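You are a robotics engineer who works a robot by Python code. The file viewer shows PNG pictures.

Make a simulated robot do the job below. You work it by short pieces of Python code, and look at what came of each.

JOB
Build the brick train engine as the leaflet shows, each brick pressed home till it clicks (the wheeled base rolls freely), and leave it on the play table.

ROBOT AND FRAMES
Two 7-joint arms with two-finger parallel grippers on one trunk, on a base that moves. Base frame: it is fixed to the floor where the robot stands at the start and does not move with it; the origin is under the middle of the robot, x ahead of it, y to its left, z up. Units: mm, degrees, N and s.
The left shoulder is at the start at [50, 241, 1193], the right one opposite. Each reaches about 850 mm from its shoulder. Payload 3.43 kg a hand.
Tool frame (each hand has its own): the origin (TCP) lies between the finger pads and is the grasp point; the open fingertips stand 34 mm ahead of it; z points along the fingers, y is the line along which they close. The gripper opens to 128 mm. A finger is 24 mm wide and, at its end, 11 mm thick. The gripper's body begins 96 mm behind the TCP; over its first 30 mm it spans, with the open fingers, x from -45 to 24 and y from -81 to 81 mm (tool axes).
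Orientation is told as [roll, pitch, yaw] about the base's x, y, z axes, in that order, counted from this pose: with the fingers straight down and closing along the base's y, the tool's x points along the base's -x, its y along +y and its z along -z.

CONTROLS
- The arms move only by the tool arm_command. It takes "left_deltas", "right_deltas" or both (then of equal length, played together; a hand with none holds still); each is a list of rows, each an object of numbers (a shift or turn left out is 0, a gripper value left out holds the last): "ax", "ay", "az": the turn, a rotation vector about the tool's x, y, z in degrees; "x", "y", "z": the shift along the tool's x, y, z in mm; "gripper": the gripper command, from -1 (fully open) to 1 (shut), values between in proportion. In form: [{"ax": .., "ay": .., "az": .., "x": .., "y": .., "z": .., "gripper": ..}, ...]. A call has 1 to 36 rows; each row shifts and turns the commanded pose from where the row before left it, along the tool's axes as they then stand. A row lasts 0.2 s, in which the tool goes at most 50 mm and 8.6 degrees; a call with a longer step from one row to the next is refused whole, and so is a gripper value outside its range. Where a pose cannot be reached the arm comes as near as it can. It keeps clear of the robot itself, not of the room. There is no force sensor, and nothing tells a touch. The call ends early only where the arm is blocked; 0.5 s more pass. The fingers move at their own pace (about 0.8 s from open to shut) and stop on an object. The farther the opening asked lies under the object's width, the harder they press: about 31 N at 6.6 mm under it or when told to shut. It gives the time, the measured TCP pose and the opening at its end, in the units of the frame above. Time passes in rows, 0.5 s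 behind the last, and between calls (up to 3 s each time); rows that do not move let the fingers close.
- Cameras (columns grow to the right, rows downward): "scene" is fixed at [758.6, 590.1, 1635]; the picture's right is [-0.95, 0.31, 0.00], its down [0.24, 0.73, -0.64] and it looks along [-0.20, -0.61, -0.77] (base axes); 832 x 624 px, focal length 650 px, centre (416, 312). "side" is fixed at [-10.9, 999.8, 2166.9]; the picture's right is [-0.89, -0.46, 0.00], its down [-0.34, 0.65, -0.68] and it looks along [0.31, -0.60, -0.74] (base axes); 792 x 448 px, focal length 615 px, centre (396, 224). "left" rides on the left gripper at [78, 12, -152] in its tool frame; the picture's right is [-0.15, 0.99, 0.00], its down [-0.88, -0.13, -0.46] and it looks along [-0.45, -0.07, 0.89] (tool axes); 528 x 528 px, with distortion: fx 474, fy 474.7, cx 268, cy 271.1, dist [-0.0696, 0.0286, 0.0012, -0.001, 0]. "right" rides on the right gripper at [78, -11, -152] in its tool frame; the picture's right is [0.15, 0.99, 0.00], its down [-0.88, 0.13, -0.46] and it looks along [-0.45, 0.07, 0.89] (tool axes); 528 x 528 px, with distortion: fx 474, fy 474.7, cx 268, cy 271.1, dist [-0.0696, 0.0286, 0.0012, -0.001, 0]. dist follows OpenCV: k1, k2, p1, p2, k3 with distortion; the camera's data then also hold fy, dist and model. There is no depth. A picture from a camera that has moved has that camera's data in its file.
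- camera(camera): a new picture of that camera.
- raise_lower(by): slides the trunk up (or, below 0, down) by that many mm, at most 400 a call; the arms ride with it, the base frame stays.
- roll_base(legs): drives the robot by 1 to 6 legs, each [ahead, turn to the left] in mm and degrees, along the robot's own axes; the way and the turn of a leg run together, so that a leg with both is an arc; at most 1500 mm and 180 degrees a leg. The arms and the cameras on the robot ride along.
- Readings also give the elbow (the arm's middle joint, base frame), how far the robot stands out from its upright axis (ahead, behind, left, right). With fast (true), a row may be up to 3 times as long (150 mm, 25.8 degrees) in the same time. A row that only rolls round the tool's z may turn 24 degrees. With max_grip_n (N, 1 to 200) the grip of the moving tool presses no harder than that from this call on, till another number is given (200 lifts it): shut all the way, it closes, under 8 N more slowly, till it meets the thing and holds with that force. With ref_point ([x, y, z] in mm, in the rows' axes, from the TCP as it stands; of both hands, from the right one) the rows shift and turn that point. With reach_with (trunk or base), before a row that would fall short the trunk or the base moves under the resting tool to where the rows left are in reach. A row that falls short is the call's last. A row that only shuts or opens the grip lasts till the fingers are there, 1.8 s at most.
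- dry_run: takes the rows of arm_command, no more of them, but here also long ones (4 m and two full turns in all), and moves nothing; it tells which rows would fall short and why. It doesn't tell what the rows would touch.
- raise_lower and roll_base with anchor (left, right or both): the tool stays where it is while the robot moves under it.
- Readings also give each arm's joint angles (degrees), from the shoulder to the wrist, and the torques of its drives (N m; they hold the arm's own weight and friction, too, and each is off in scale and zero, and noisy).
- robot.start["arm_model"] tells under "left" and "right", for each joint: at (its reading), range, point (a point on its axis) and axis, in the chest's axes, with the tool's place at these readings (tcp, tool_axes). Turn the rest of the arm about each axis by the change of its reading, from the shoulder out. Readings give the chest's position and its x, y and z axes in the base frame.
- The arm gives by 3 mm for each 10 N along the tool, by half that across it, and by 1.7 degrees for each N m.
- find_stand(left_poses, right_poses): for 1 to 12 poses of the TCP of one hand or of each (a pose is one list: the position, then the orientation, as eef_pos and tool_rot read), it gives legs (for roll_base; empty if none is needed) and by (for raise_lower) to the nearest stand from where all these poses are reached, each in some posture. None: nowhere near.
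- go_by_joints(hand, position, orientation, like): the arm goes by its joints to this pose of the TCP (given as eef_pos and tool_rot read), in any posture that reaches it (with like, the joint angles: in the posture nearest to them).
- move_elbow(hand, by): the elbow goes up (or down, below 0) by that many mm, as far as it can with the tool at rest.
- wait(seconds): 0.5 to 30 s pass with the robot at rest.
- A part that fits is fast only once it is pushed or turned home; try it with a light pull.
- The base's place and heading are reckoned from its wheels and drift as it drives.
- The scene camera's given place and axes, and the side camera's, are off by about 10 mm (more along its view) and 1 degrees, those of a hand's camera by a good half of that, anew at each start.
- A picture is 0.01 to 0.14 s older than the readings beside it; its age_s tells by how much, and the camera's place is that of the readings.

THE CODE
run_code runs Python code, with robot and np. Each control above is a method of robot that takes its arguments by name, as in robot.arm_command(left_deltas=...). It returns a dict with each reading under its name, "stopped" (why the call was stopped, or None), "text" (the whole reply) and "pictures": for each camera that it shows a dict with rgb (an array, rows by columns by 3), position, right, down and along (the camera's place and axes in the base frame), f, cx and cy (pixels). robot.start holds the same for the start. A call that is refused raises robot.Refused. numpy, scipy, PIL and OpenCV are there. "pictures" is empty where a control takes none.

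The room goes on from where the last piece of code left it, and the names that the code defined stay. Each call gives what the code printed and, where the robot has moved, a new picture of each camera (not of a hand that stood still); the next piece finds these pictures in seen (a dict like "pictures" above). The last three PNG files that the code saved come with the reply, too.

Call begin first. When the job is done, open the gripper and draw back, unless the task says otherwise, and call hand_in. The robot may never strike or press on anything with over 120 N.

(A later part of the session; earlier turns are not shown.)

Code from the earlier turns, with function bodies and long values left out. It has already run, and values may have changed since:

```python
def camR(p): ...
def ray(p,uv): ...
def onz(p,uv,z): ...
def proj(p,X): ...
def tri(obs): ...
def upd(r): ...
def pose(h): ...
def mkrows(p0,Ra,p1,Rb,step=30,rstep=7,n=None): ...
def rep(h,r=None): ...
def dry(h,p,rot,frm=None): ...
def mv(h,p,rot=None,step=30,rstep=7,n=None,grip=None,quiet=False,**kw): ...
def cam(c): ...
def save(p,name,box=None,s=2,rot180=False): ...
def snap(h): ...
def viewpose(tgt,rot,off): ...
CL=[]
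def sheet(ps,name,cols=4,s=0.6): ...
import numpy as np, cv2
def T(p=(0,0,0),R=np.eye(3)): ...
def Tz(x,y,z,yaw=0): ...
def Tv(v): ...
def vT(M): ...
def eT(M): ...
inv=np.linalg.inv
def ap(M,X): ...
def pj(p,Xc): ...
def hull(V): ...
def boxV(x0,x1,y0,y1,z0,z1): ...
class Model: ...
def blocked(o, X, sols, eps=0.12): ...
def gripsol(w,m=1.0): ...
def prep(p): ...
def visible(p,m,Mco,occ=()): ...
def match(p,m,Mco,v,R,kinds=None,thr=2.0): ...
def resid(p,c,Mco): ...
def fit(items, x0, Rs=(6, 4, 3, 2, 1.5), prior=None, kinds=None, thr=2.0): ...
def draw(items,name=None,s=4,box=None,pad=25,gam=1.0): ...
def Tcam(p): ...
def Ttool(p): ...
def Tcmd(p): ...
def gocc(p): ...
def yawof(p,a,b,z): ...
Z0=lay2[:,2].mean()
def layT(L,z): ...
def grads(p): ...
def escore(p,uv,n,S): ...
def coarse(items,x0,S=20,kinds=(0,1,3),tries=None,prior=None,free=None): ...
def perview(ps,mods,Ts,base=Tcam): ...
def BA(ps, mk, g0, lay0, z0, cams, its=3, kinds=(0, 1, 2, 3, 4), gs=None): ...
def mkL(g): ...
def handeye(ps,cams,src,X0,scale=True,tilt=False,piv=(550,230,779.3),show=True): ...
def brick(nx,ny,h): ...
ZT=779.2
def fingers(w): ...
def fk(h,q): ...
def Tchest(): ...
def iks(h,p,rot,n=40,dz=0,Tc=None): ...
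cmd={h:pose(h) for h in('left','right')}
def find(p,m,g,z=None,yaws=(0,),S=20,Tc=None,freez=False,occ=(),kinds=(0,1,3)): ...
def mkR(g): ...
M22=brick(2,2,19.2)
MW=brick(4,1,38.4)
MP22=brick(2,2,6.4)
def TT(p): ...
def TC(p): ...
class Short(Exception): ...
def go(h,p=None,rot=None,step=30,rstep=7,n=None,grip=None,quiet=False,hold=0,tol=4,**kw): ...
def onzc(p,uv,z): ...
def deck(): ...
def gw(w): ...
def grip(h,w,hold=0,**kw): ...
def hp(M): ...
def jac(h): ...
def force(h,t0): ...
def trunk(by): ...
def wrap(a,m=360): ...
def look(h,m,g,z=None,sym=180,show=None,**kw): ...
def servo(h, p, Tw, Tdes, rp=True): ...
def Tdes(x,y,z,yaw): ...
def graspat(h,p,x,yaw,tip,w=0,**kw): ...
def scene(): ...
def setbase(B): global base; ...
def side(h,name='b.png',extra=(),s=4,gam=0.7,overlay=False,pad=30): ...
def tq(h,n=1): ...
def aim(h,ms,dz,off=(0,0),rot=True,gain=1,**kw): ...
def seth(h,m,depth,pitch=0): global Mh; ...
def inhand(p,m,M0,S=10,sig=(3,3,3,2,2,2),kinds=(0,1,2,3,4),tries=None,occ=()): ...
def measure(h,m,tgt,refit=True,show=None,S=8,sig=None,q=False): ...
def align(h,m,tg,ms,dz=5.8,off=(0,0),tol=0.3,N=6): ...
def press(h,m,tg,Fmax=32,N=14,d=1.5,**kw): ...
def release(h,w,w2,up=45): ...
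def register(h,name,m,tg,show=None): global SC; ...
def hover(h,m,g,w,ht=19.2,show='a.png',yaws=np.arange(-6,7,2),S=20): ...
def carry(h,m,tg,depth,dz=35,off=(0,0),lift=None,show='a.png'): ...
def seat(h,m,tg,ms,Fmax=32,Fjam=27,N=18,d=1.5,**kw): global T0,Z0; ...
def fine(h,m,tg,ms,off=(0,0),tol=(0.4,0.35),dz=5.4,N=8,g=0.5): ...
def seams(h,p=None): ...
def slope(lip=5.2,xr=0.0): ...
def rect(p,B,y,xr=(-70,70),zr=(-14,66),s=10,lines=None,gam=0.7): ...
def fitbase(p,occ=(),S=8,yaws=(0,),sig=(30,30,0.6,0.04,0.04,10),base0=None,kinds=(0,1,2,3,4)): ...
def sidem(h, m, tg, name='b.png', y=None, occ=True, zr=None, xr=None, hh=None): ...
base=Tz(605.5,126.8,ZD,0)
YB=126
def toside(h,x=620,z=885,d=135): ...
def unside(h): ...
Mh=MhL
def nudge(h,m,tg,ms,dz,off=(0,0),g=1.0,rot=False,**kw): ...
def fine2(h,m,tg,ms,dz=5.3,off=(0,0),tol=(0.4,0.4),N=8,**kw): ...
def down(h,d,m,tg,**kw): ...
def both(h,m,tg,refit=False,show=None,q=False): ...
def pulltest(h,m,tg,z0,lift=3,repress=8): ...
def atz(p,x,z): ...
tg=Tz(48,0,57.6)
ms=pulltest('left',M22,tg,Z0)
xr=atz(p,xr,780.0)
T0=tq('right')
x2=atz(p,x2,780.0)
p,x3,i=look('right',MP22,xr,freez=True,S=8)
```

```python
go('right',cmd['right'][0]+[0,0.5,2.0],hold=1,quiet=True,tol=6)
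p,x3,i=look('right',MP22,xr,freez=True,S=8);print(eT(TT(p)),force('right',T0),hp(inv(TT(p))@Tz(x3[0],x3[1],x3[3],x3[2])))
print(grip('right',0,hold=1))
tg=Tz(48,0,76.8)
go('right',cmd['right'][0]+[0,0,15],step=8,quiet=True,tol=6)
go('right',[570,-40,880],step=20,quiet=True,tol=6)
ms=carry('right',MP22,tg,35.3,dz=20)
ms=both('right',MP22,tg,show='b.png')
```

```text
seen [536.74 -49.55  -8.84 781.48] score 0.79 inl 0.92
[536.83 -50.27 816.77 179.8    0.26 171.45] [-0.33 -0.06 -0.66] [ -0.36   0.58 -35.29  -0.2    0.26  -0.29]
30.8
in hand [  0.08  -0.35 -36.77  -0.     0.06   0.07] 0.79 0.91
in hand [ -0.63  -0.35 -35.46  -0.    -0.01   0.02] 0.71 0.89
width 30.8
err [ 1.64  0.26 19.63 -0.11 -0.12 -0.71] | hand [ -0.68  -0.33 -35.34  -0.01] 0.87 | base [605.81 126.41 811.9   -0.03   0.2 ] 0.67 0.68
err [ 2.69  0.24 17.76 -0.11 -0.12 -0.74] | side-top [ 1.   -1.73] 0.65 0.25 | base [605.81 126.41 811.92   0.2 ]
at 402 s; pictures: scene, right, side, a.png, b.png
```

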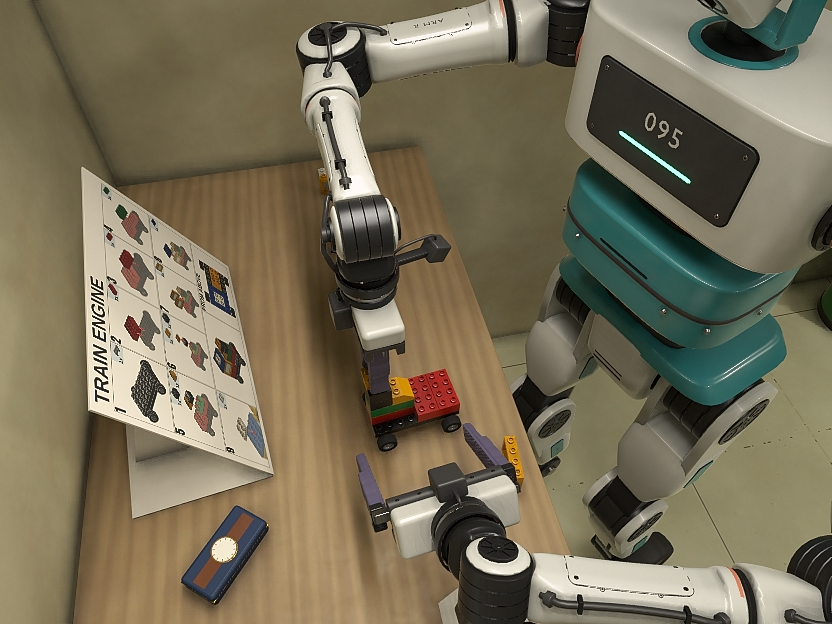

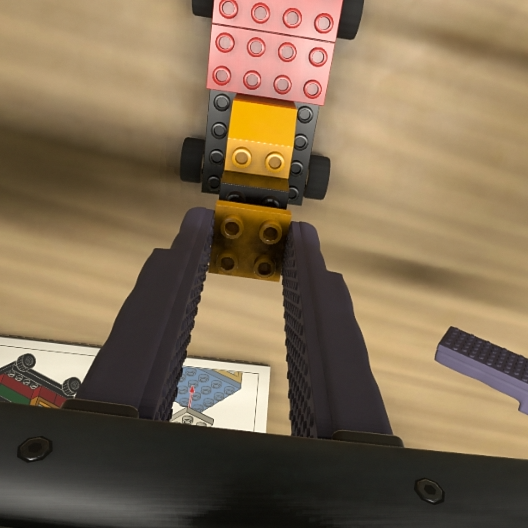

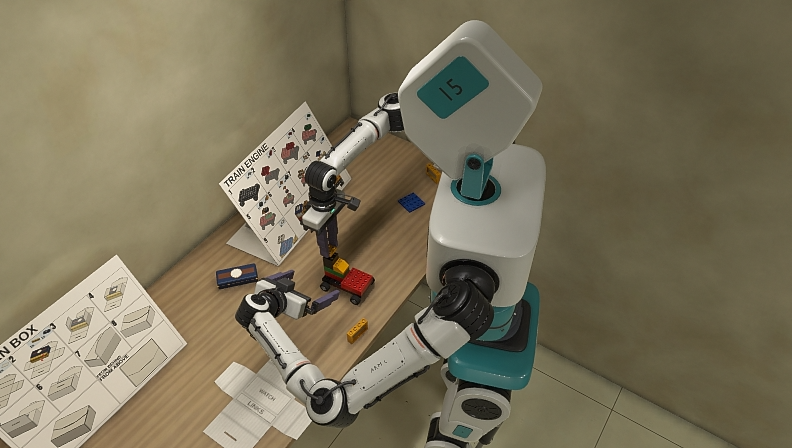

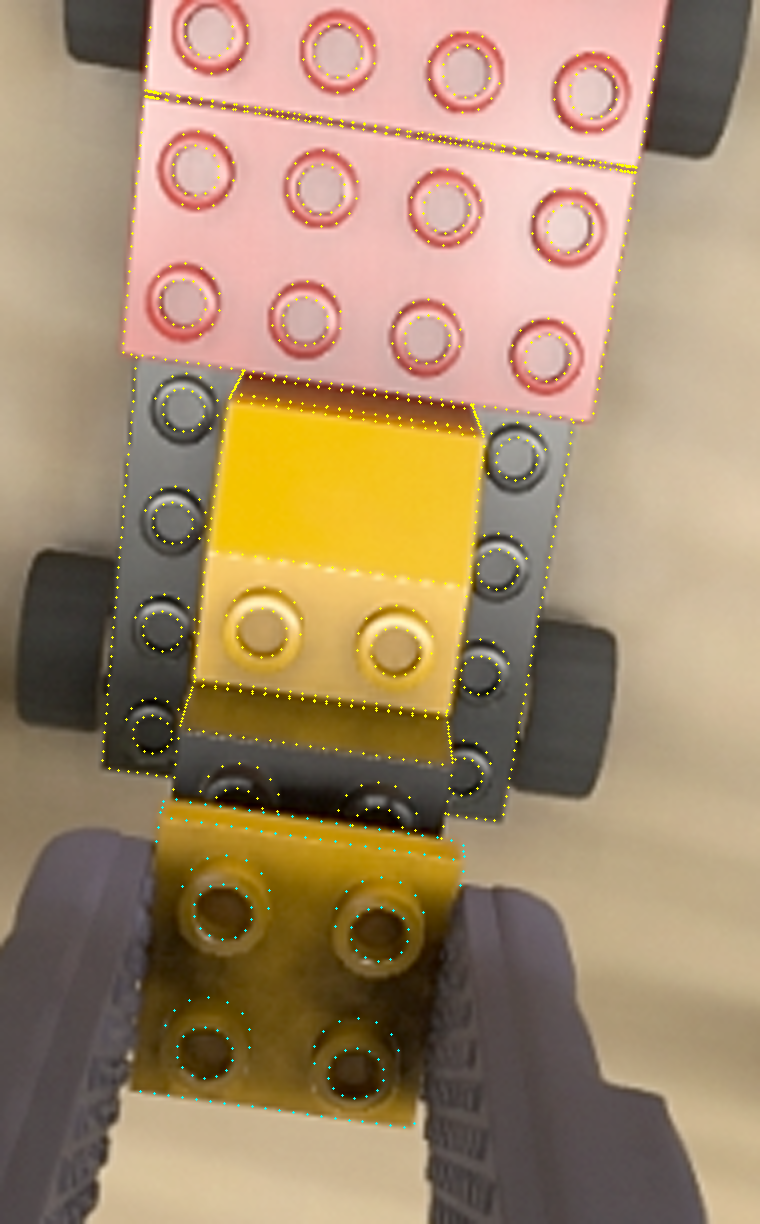

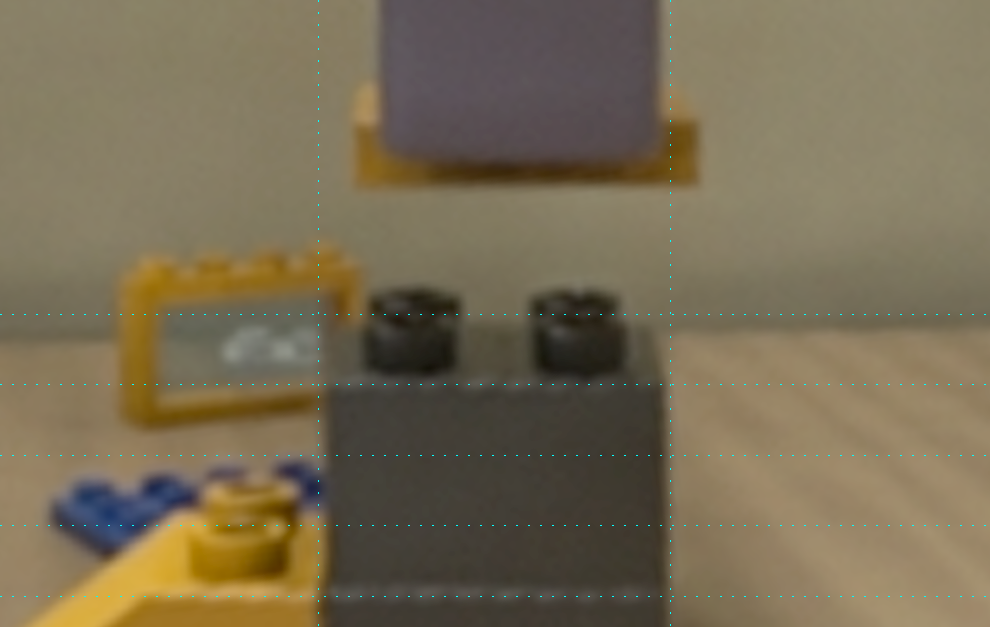

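```python
Mh=Mh@Tz(1.0,0,-1.7)
ms=both('right',MP22,tg);ms['ok']=True
ms=nudge('right',MP22,tg,ms,10,rot=True);ms['ok']=ms['ok'] or abs(ms['E'][2,3]-10)<1.5
ms=nudge('right',MP22,tg,ms,6.3,g=0.8,rot=True,show='b.png')
```

```text
err [ 2.7   0.23 17.93 -0.11 -0.12 -0.74] | side-top [0.   0.11] 0.68 0.39 | base [605.81 126.41 811.9    0.2 ]
err [ 0.69 -0.61  9.85  0.    0.19  0.17] | side-top [ 0.17 -0.1 ] 0.58 0.39 | base [605.97 125.5  811.8    0.15]
err [-0.16  0.86  8.73  0.    0.17  0.15] | side-top [-0.05  0.3 ] 0.67 0.28 | base [604.97 125.59 812.29   0.19]
at 404 s; pictures: scene, right, side, b.png
```

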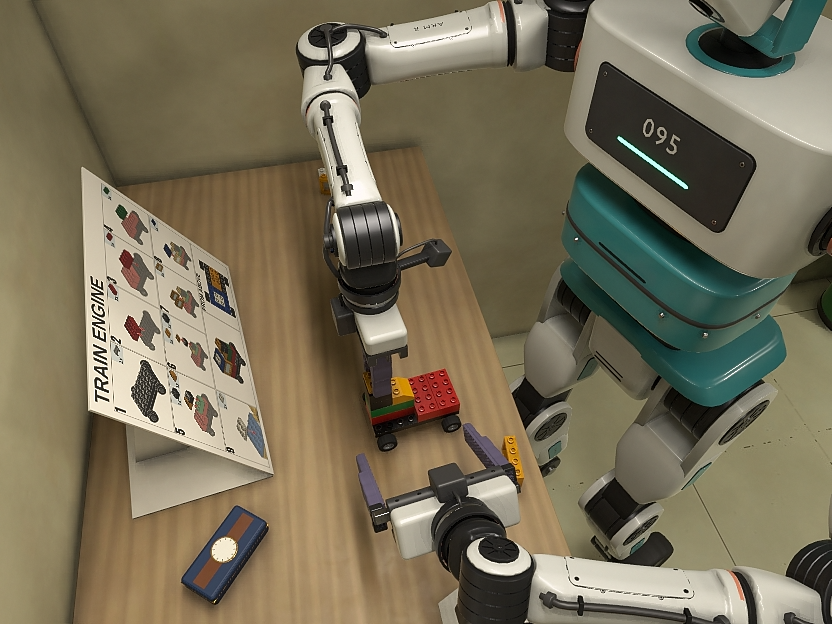

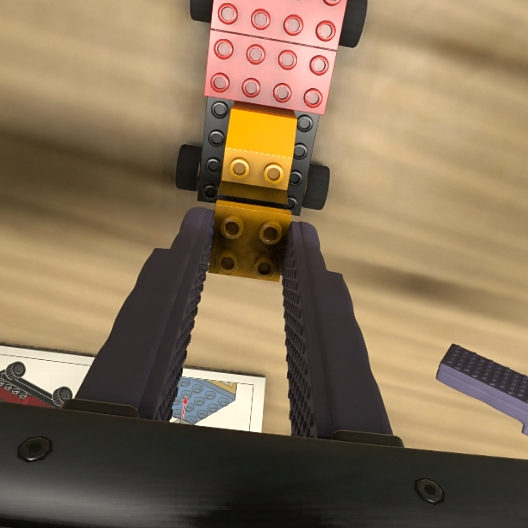

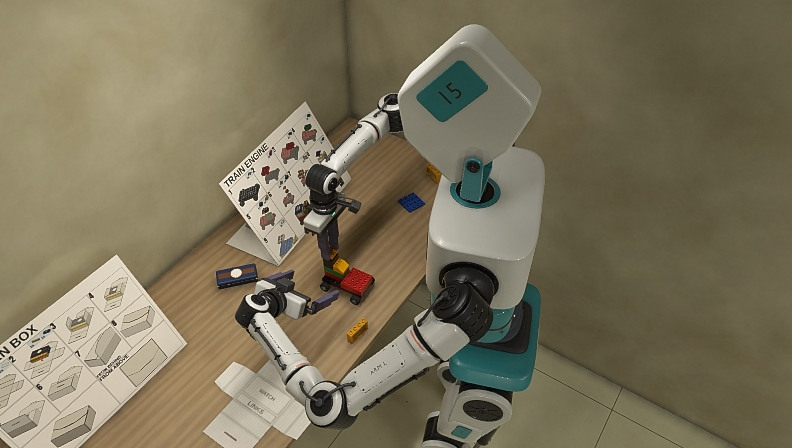

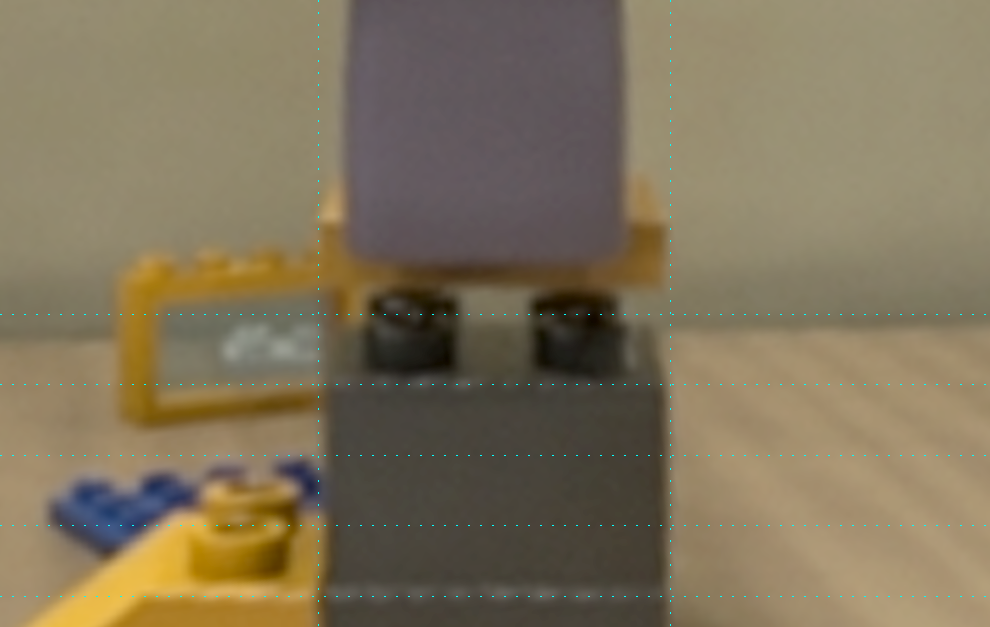

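```python
_both=both
def both(h,m,tg,**kw):
    ms=_both(h,m,tg,**kw);d=ms['E'][:3,3]-ms['Etop'][:3,3]
    if abs(d[0])<0.6 and abs(d[2])<1.2: ms['ok']=True
    return ms
ms['ok']=True
ms=fine2('right',MP22,tg,ms,dz=5.3)
ms=seat('right',MP22,tg,ms,Fmax=22,Fjam=17,N=14,show='b.png')
```

```text
err [-0.63 -0.1   5.74 -0.    0.18  0.15] | side-top [-0.26 -0.06] 0.66 0.22 | base [606.57 125.43 811.46   0.15]
err [ 0.37 -0.35  5.63 -0.02  0.14  0.16] | side-top [-0.03 -0.22] 0.65 0.28 | base [606.35 125.05 812.35   0.17]
cmd z 929.1 F [ 0.44 -0.86  2.15] err [-0.03  0.06  3.11  0.01  0.17  0.36] | side-top [-0.25 -0.47] 0.65 0.35 | base [605.83 125.41 813.14  -0.05]
cmd z 927.6 F [ 0.72 -1.28  5.02] err [0.19 0.08 2.56 0.01 0.1  0.3 ] | side-top [-0.01 -0.73] 0.59 0.37 | base [605.95 125.34 813.2   -0.01]
cmd z 926.1 F [ 0.34 -1.93  7.42] err [0.2  0.09 2.42 0.02 0.06 0.31] | side-top [-0.02 -0.67] 0.59 0.35 | base [606.44 125.33 812.97   0.05]
cmd z 924.6 F [ 0.8  -1.57  8.54] err [-0.08  0.17  2.54  0.02  0.06  0.3 ] | side-top [-0.18 -0.39] 0.65 0.34 | base [606.75 125.84 811.94   0.05]
cmd z 923.1 F [ 0.55 -2.58  9.24] err [-0.12  0.2   0.52 -0.05  0.1   0.32] | side-top [-0.29  0.12] 0.65 0.33 | base [607.83 125.2  810.7   -0.02]
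cmd z 921.6 F [ 1.13 -1.39 11.52] err [ 0.01  0.17 -0.43  0.01 -0.04  0.3 ] | side-top [-0.1  -0.49] 0.68 0.39 | base [606.95 125.63 811.86   0.05]
cmd z 920.1 F [ 1.46 -2.93 13.28] err [-0.07  0.2  -0.44  0.01 -0.06  0.28] | side-top [-0.2  -0.45] 0.68 0.39 | base [606.62 125.69 811.89   0.01]
cmd z 918.6 F [ 0.06 -4.9  20.17] err [-0.11  0.18 -0.36  0.04 -0.05  0.27] | side-top [-0.27 -0.29] 0.68 0.39 | base [606.42 125.83 811.61   0.05]
cmd z 917.1 F [ 0.57 -4.62 20.78] err [-0.08  0.19 -0.33  0.03 -0.06  0.29] | side-top [-0.24 -0.26] 0.68 0.37 | base [606.42 125.88 811.56   0.03]
cmd z 915.6 F [ 1.2  -3.82 21.17] err [-0.03  0.19 -0.41  0.03 -0.06  0.28] | side-top [-0.18 -0.34] 0.68 0.37 | base [608.12 126.15 811.66   0.05]
cmd z 914.1 F [ 0.31 -5.5  26.43] err [-0.21  0.2  -0.42  0.02 -0.08  0.26] | side-top [-0.39 -0.27] 0.67 0.38 | base [608.3  126.19 811.72   0.07]
at 410 s; pictures: scene, right, side, b.png
```

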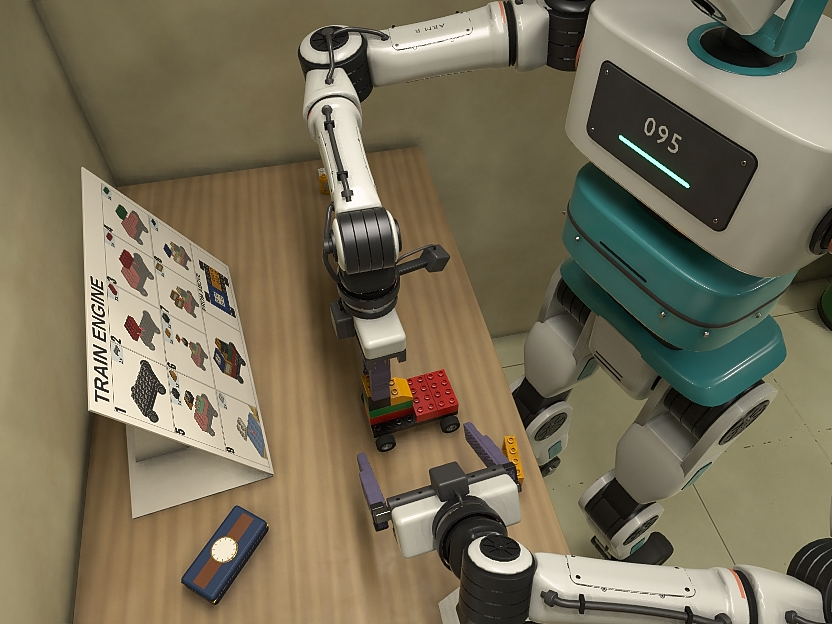

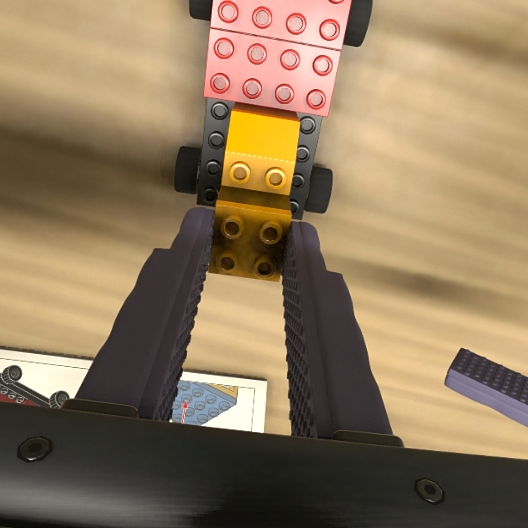

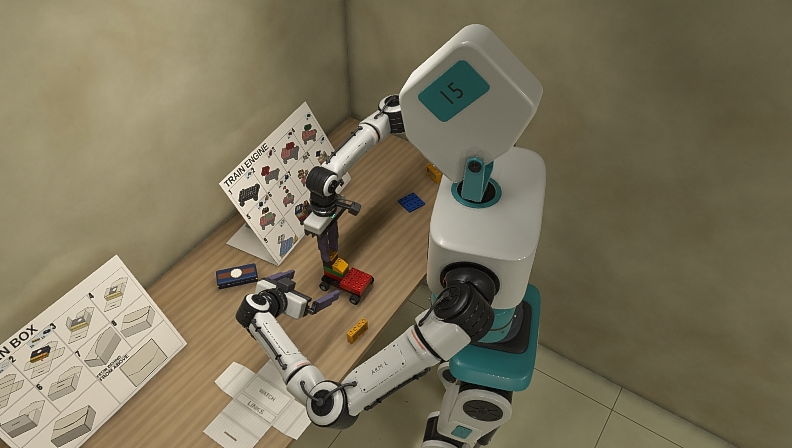

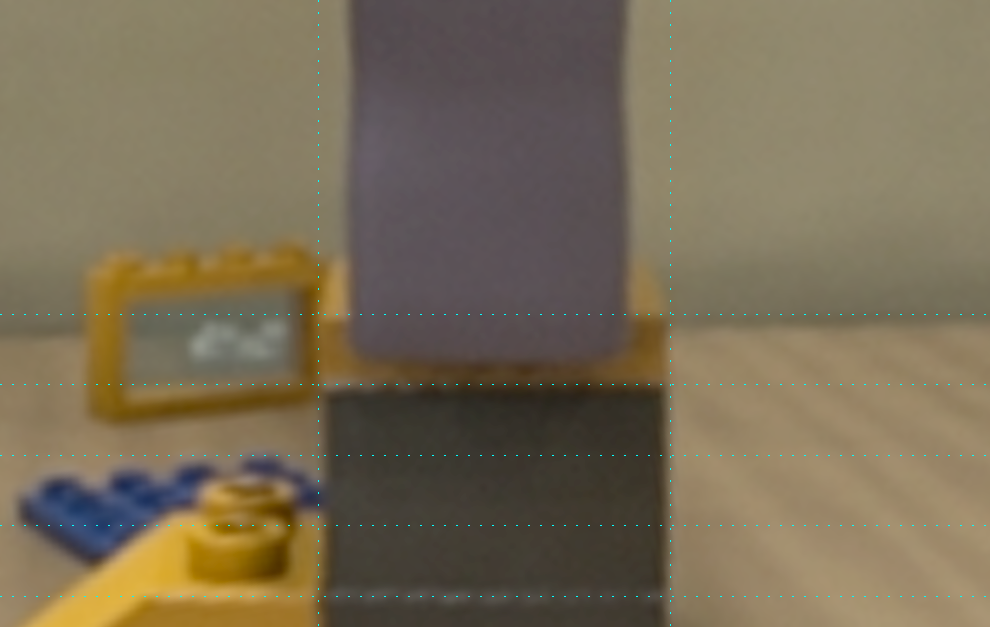

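```python
def pull2(h,z0,lift=4,name='a.png',repress=7):
    o='left' if h=='right' else 'right'
    go(h,[cmd[h][0][0],cmd[h][0][1],z0],step=2,hold=1,quiet=True,tol=9);a=snap(o);a1=snap(h);f0=force(h,T0)
    go(h,cmd[h][0]+[0,0,lift],step=1.5,hold=1,quiet=True,tol=9);b=snap(o);b1=snap(h);print('F',f0,force(h,T0))
    U=pj(a,ap(inv(TC(a))@base,boxV(-66,66,-40,40,-34,95)));bx=(max(0,int(U[:,0].min())),max(0,int(U[:,1].min())),min(528,int(U[:,0].max())),min(528,int(U[:,1].max())))
    cr=lambda p:np.ascontiguousarray((255*(p['rgb'][bx[1]:bx[3],bx[0]:bx[2]][::-1,::-1]/255.)**0.7).astype(np.uint8))
    sheet([cr(a),cr(b)],name,cols=2,s=3)
    go(h,cmd[h][0]+[0,0,-lift-repress],step=1.5,hold=1,quiet=True,tol=19);print('again',force(h,T0))
    go(h,cmd[h][0]+[0,0,repress-0.3],step=2,hold=1,quiet=True,tol=9)
    return a1,b1
a1,b1=pull2('right',Z0+0.3)
sheet([a1['rgb'][0:300,150:380],b1['rgb'][0:300,150:380],np.clip(128+2*(b1['rgb'][0:300,150:380].astype(int)-a1['rgb'][0:300,150:380]),0,255).astype(np.uint8)],'b.png',cols=3,s=2)
```

```text
F [ 0.68 -1.    3.22] [ 1.11  0.91 -3.1 ]
again [ 0.96 -4.1  16.95]
at 416 s; pictures: scene, side, a.png, b.png
```

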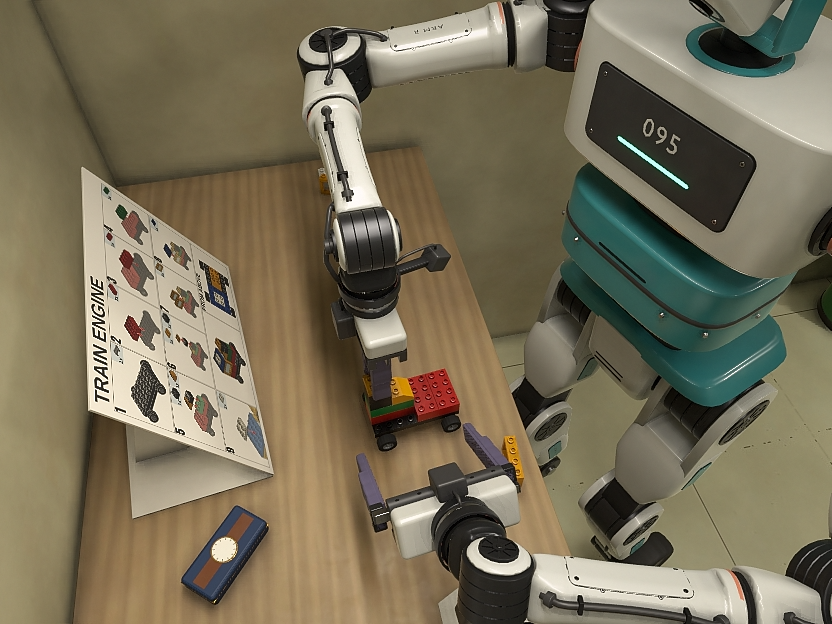

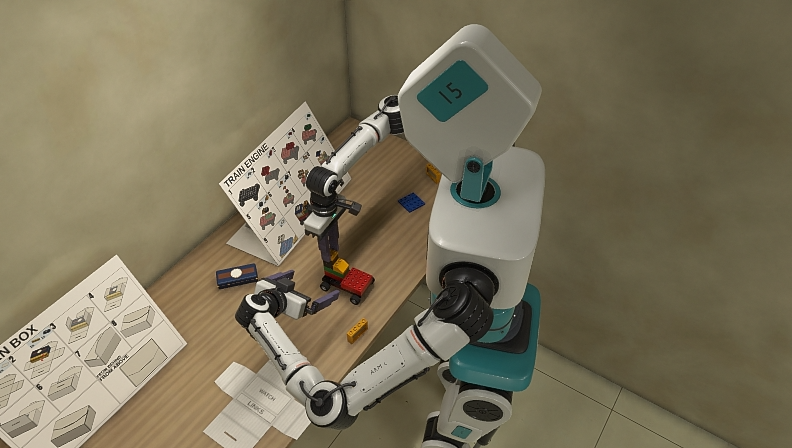

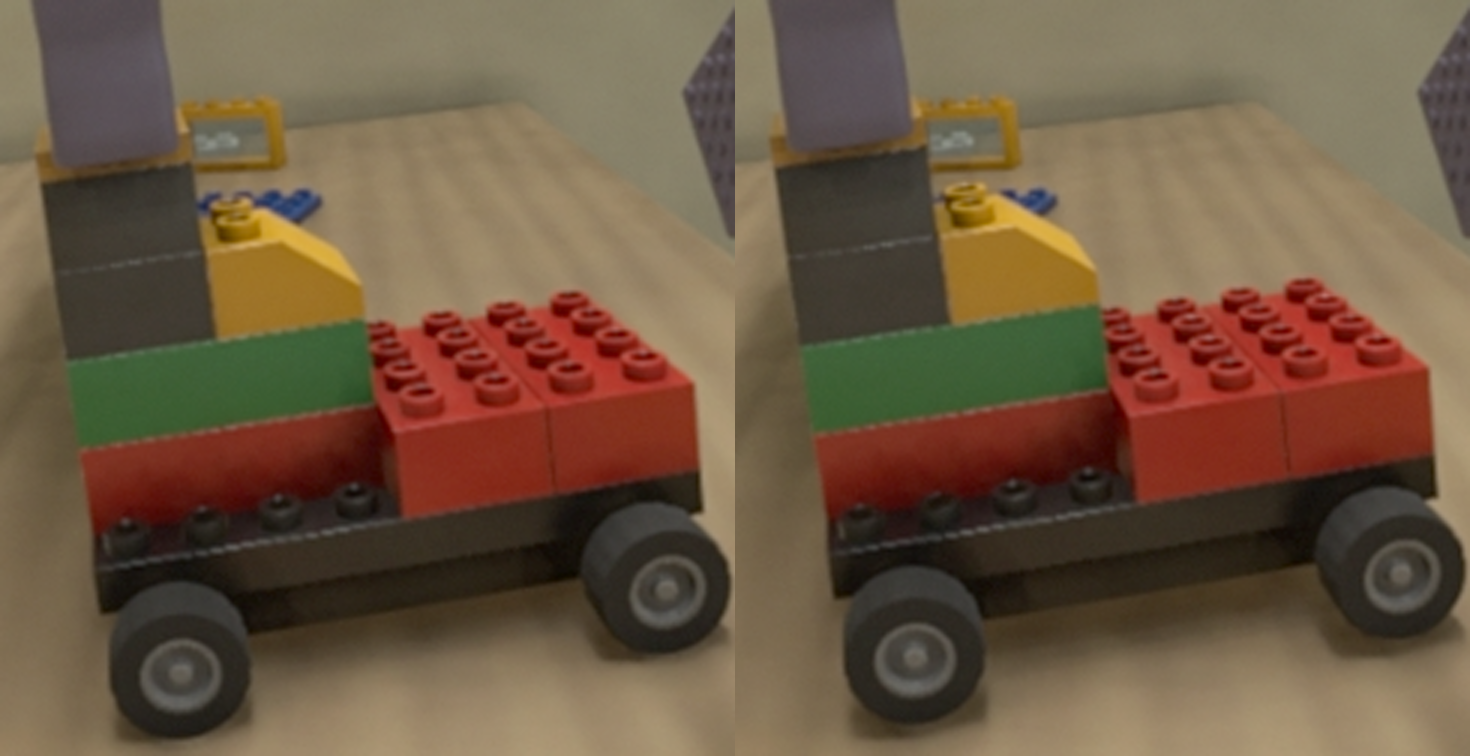

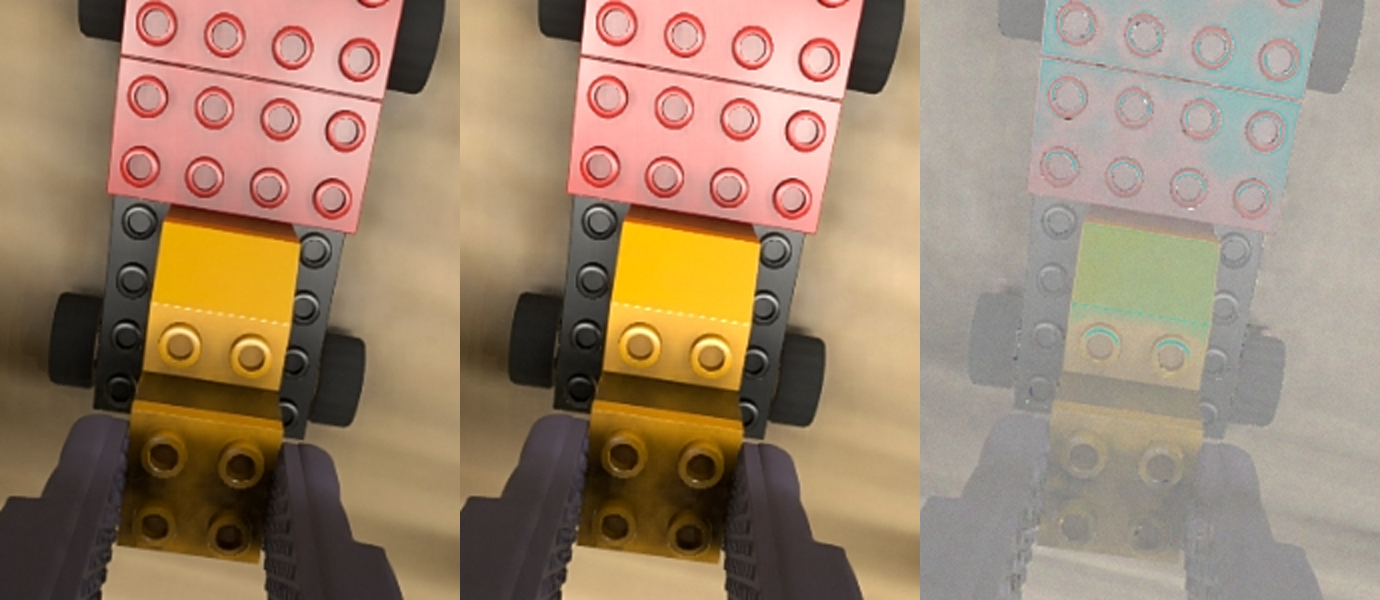

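```python
release('right',32,46,up=35)
register('right','yplate',MP22,tg)
go('right',[630,-100,960],[0,0,0],grip=gw(90),quiet=True,tol=6)
go('right',[585,-350,900],[0,0,-30],hold=1,tol=6)
W1=snap('right');save(W1,'a.png',box=(60,100,400,400),s=4)
```

```text
36.9 46.1
base [606.23 124.66 812.38  -0.02  -0.04   0.15] 0.67 0.68 | last part off by [-0.36 -0.05  0.93 -0.48 -0.08  0.05] 0.95
right cmd [ 585. -350.  900.] [  0.   0. -30.] -> meas [ 586.  -350.   901.6] [-0.2, -0.1, -30.1] w 89.7 elb [314.4, -419.5, 1248.7]
at 423 s; pictures: scene, right, side, a.png
```

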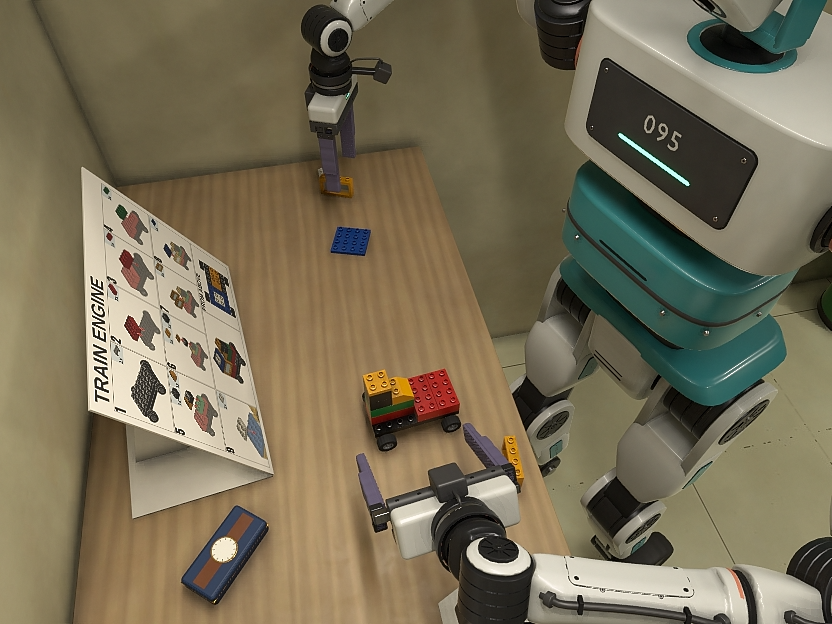

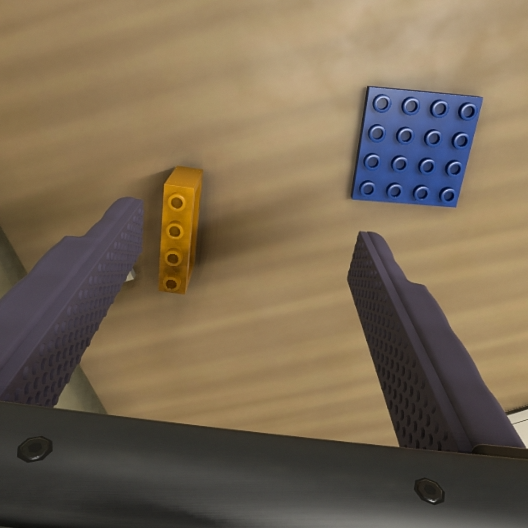

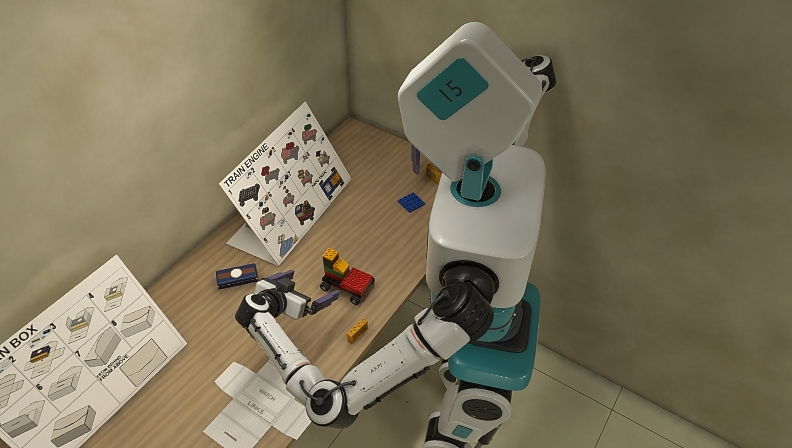

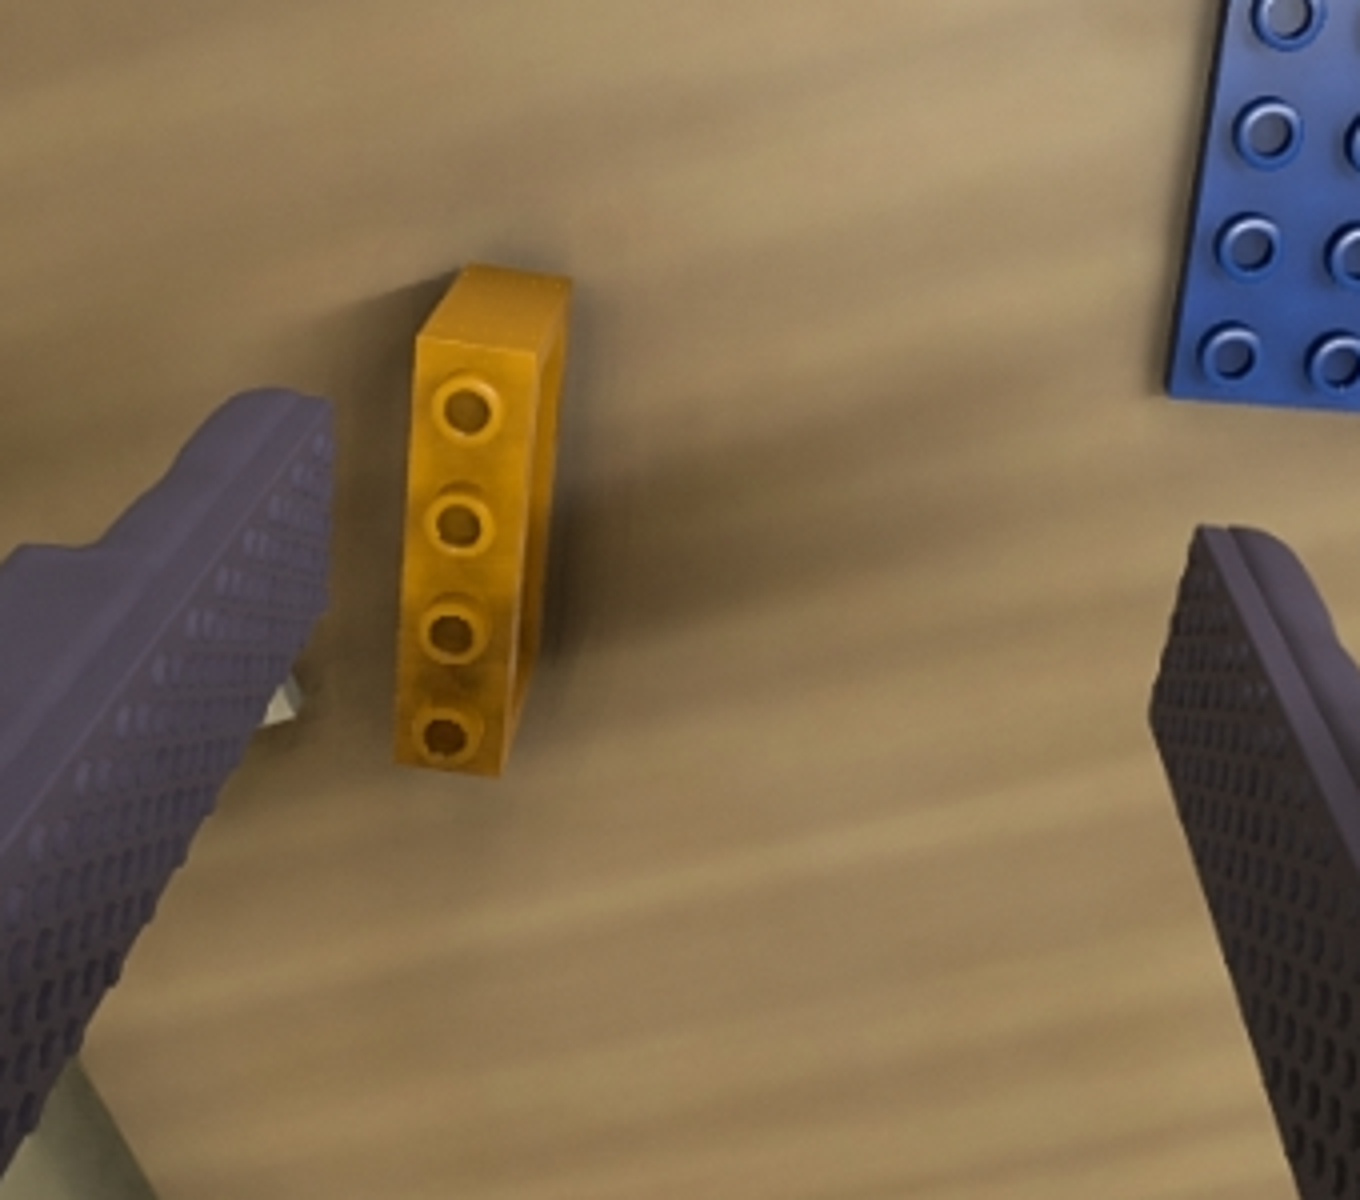

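```python
g=onzc(W1,(176,240),ZT+38)
xw,i=find(W1,MW,[g[0],g[1],-30],yaws=np.arange(-12,13,2),freez=True,S=10);print(xw,i['s'],i['inl'])
cr=lambda p,b:cv2.resize(p['rgb'][b[1]:b[1]+b[3],b[0]:b[0]+b[2]],(600,600),interpolation=cv2.INTER_CUBIC)
sheet([cr(CL[8],(0,40,180,180)),cr(CL[10],(250,0,210,210))],'b.png',cols=2,s=1)
p,xr=hover('right',MW,xw[:3],34,ht=38.4,yaws=(0,),S=10)
```

```text
[ 591.17 -398.07  -29.67  780.21] 0.7723132300306423 0.8820754716981132
seen [ 591.14 -397.81  -30.19  780.15] score 0.77 inl 0.88
seen [ 590.46 -398.07  -30.14  780.67] score 0.79 inl 0.95
at 425 s; pictures: scene, right, side, b.png, a.png
```

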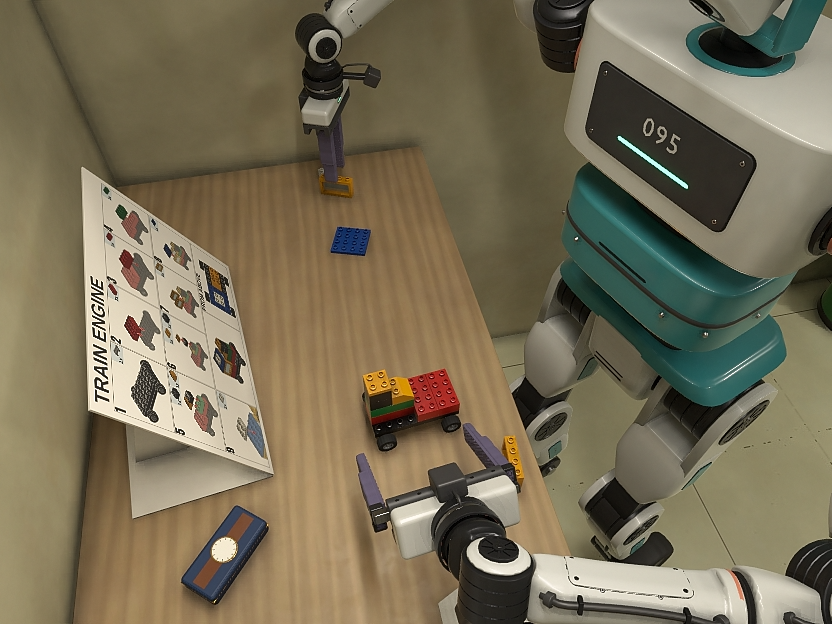

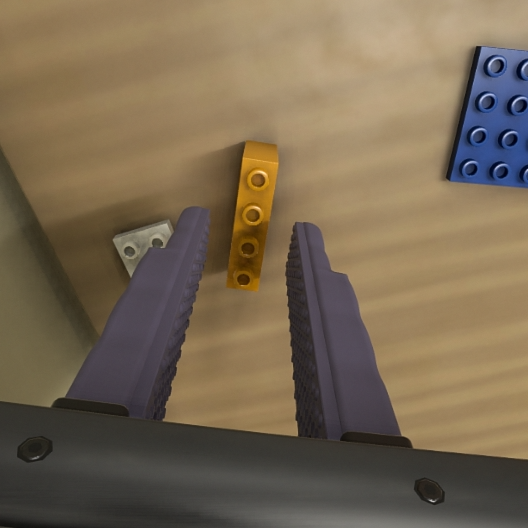

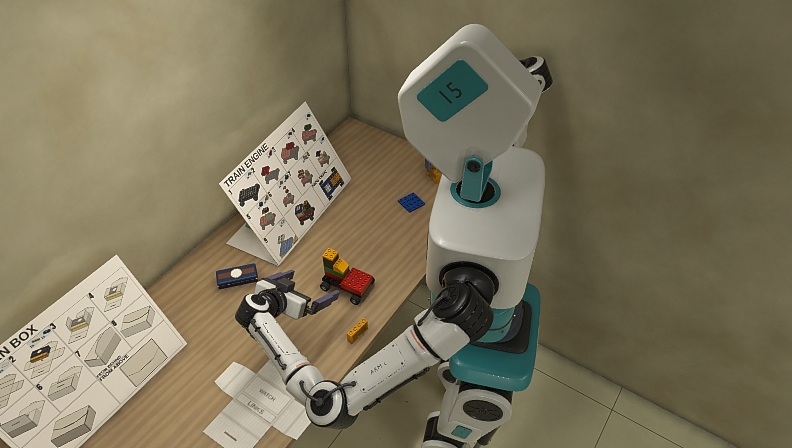

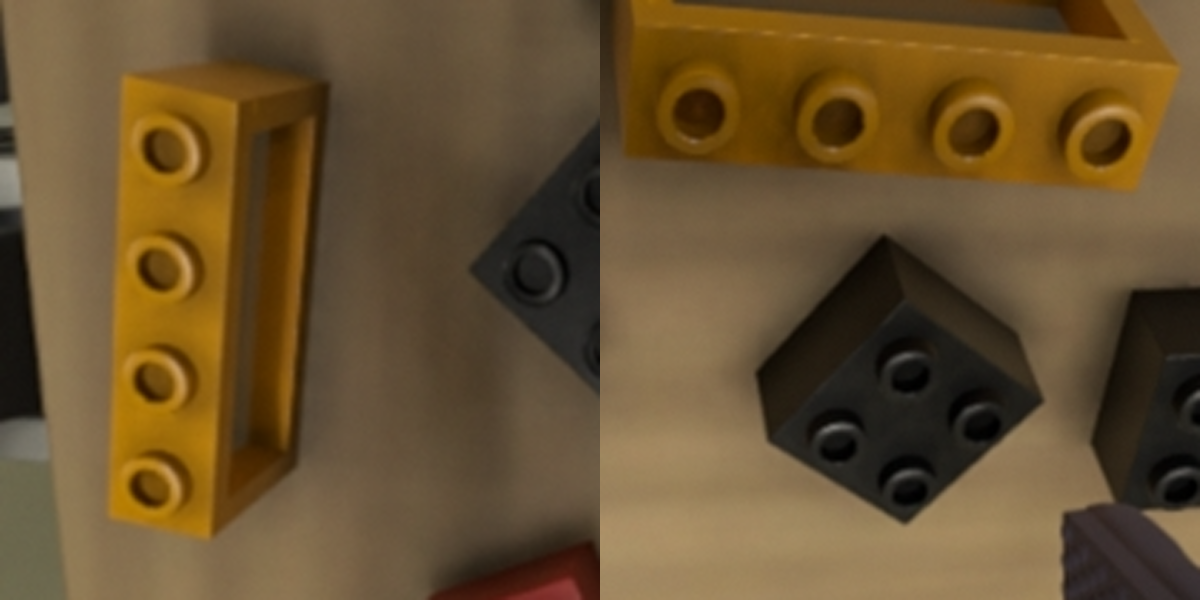

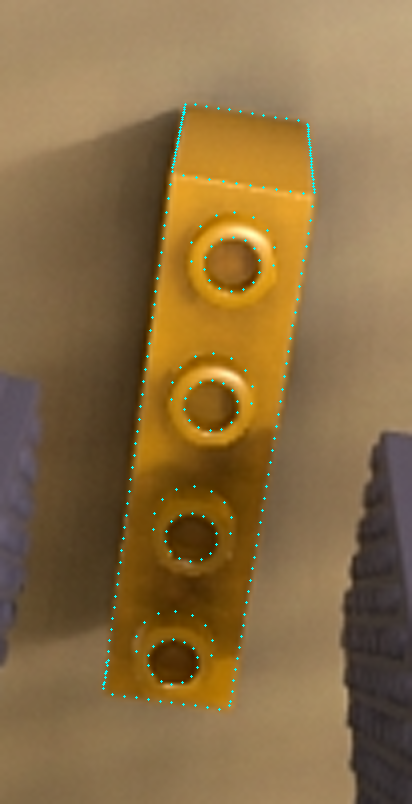

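```python
graspat('right',p,xr,xr[2],10)
go('right',cmd['right'][0]+[0,0,15],step=8,quiet=True,tol=6)
go('right',[590,-380,900],step=20,quiet=True,tol=6)
seth('right',MW,44)
go('left',[600,YB+135,895],hold=1,quiet=True,tol=6)
go('right',[600,-100,930],[0,0,0],quiet=True,tol=6)
tg=Tz(-32,-24,19.2)
ms=carry('right',MW,tg,Mh[2,3],dz=25,off=(-4,0),lift=930)
ms=both('right',MW,tg,show='b.png')
```

```text
right cmd [ 589.06 -397.14  823.14] [  0.41  -0.27 -29.91] -> meas [ 589.7 -398.1  824.1] [0.1, -0.2, -30.0] w 34.1 elb [346.8, -418.8, 1239.5] 
width 14.4
in hand [  1.12  -0.5  -45.1   -0.03  -0.03   0.23] 0.73 0.83
in hand [  1.07  -0.47 -45.16  -0.03   0.15   0.28] 0.71 0.89
in hand [  0.76  -0.45 -44.46  -0.03   0.2    0.25] 0.64 0.86
width 14.4
err [-1.1  -0.44 23.8  -0.03  0.59  0.05] | hand [  0.68  -0.45 -44.41   0.3 ] 0.88 | base [606.62 125.67 812.3   -0.02   0.02] 0.66 0.83
err [-0.7  -0.43 22.87 -0.    0.49  0.  ] | side-top [ 0.32 -0.88] 0.58 0.60 | base [606.62 125.67 812.31   0.02]
at 438 s; pictures: scene, right, left, side, a.png, b.png
```

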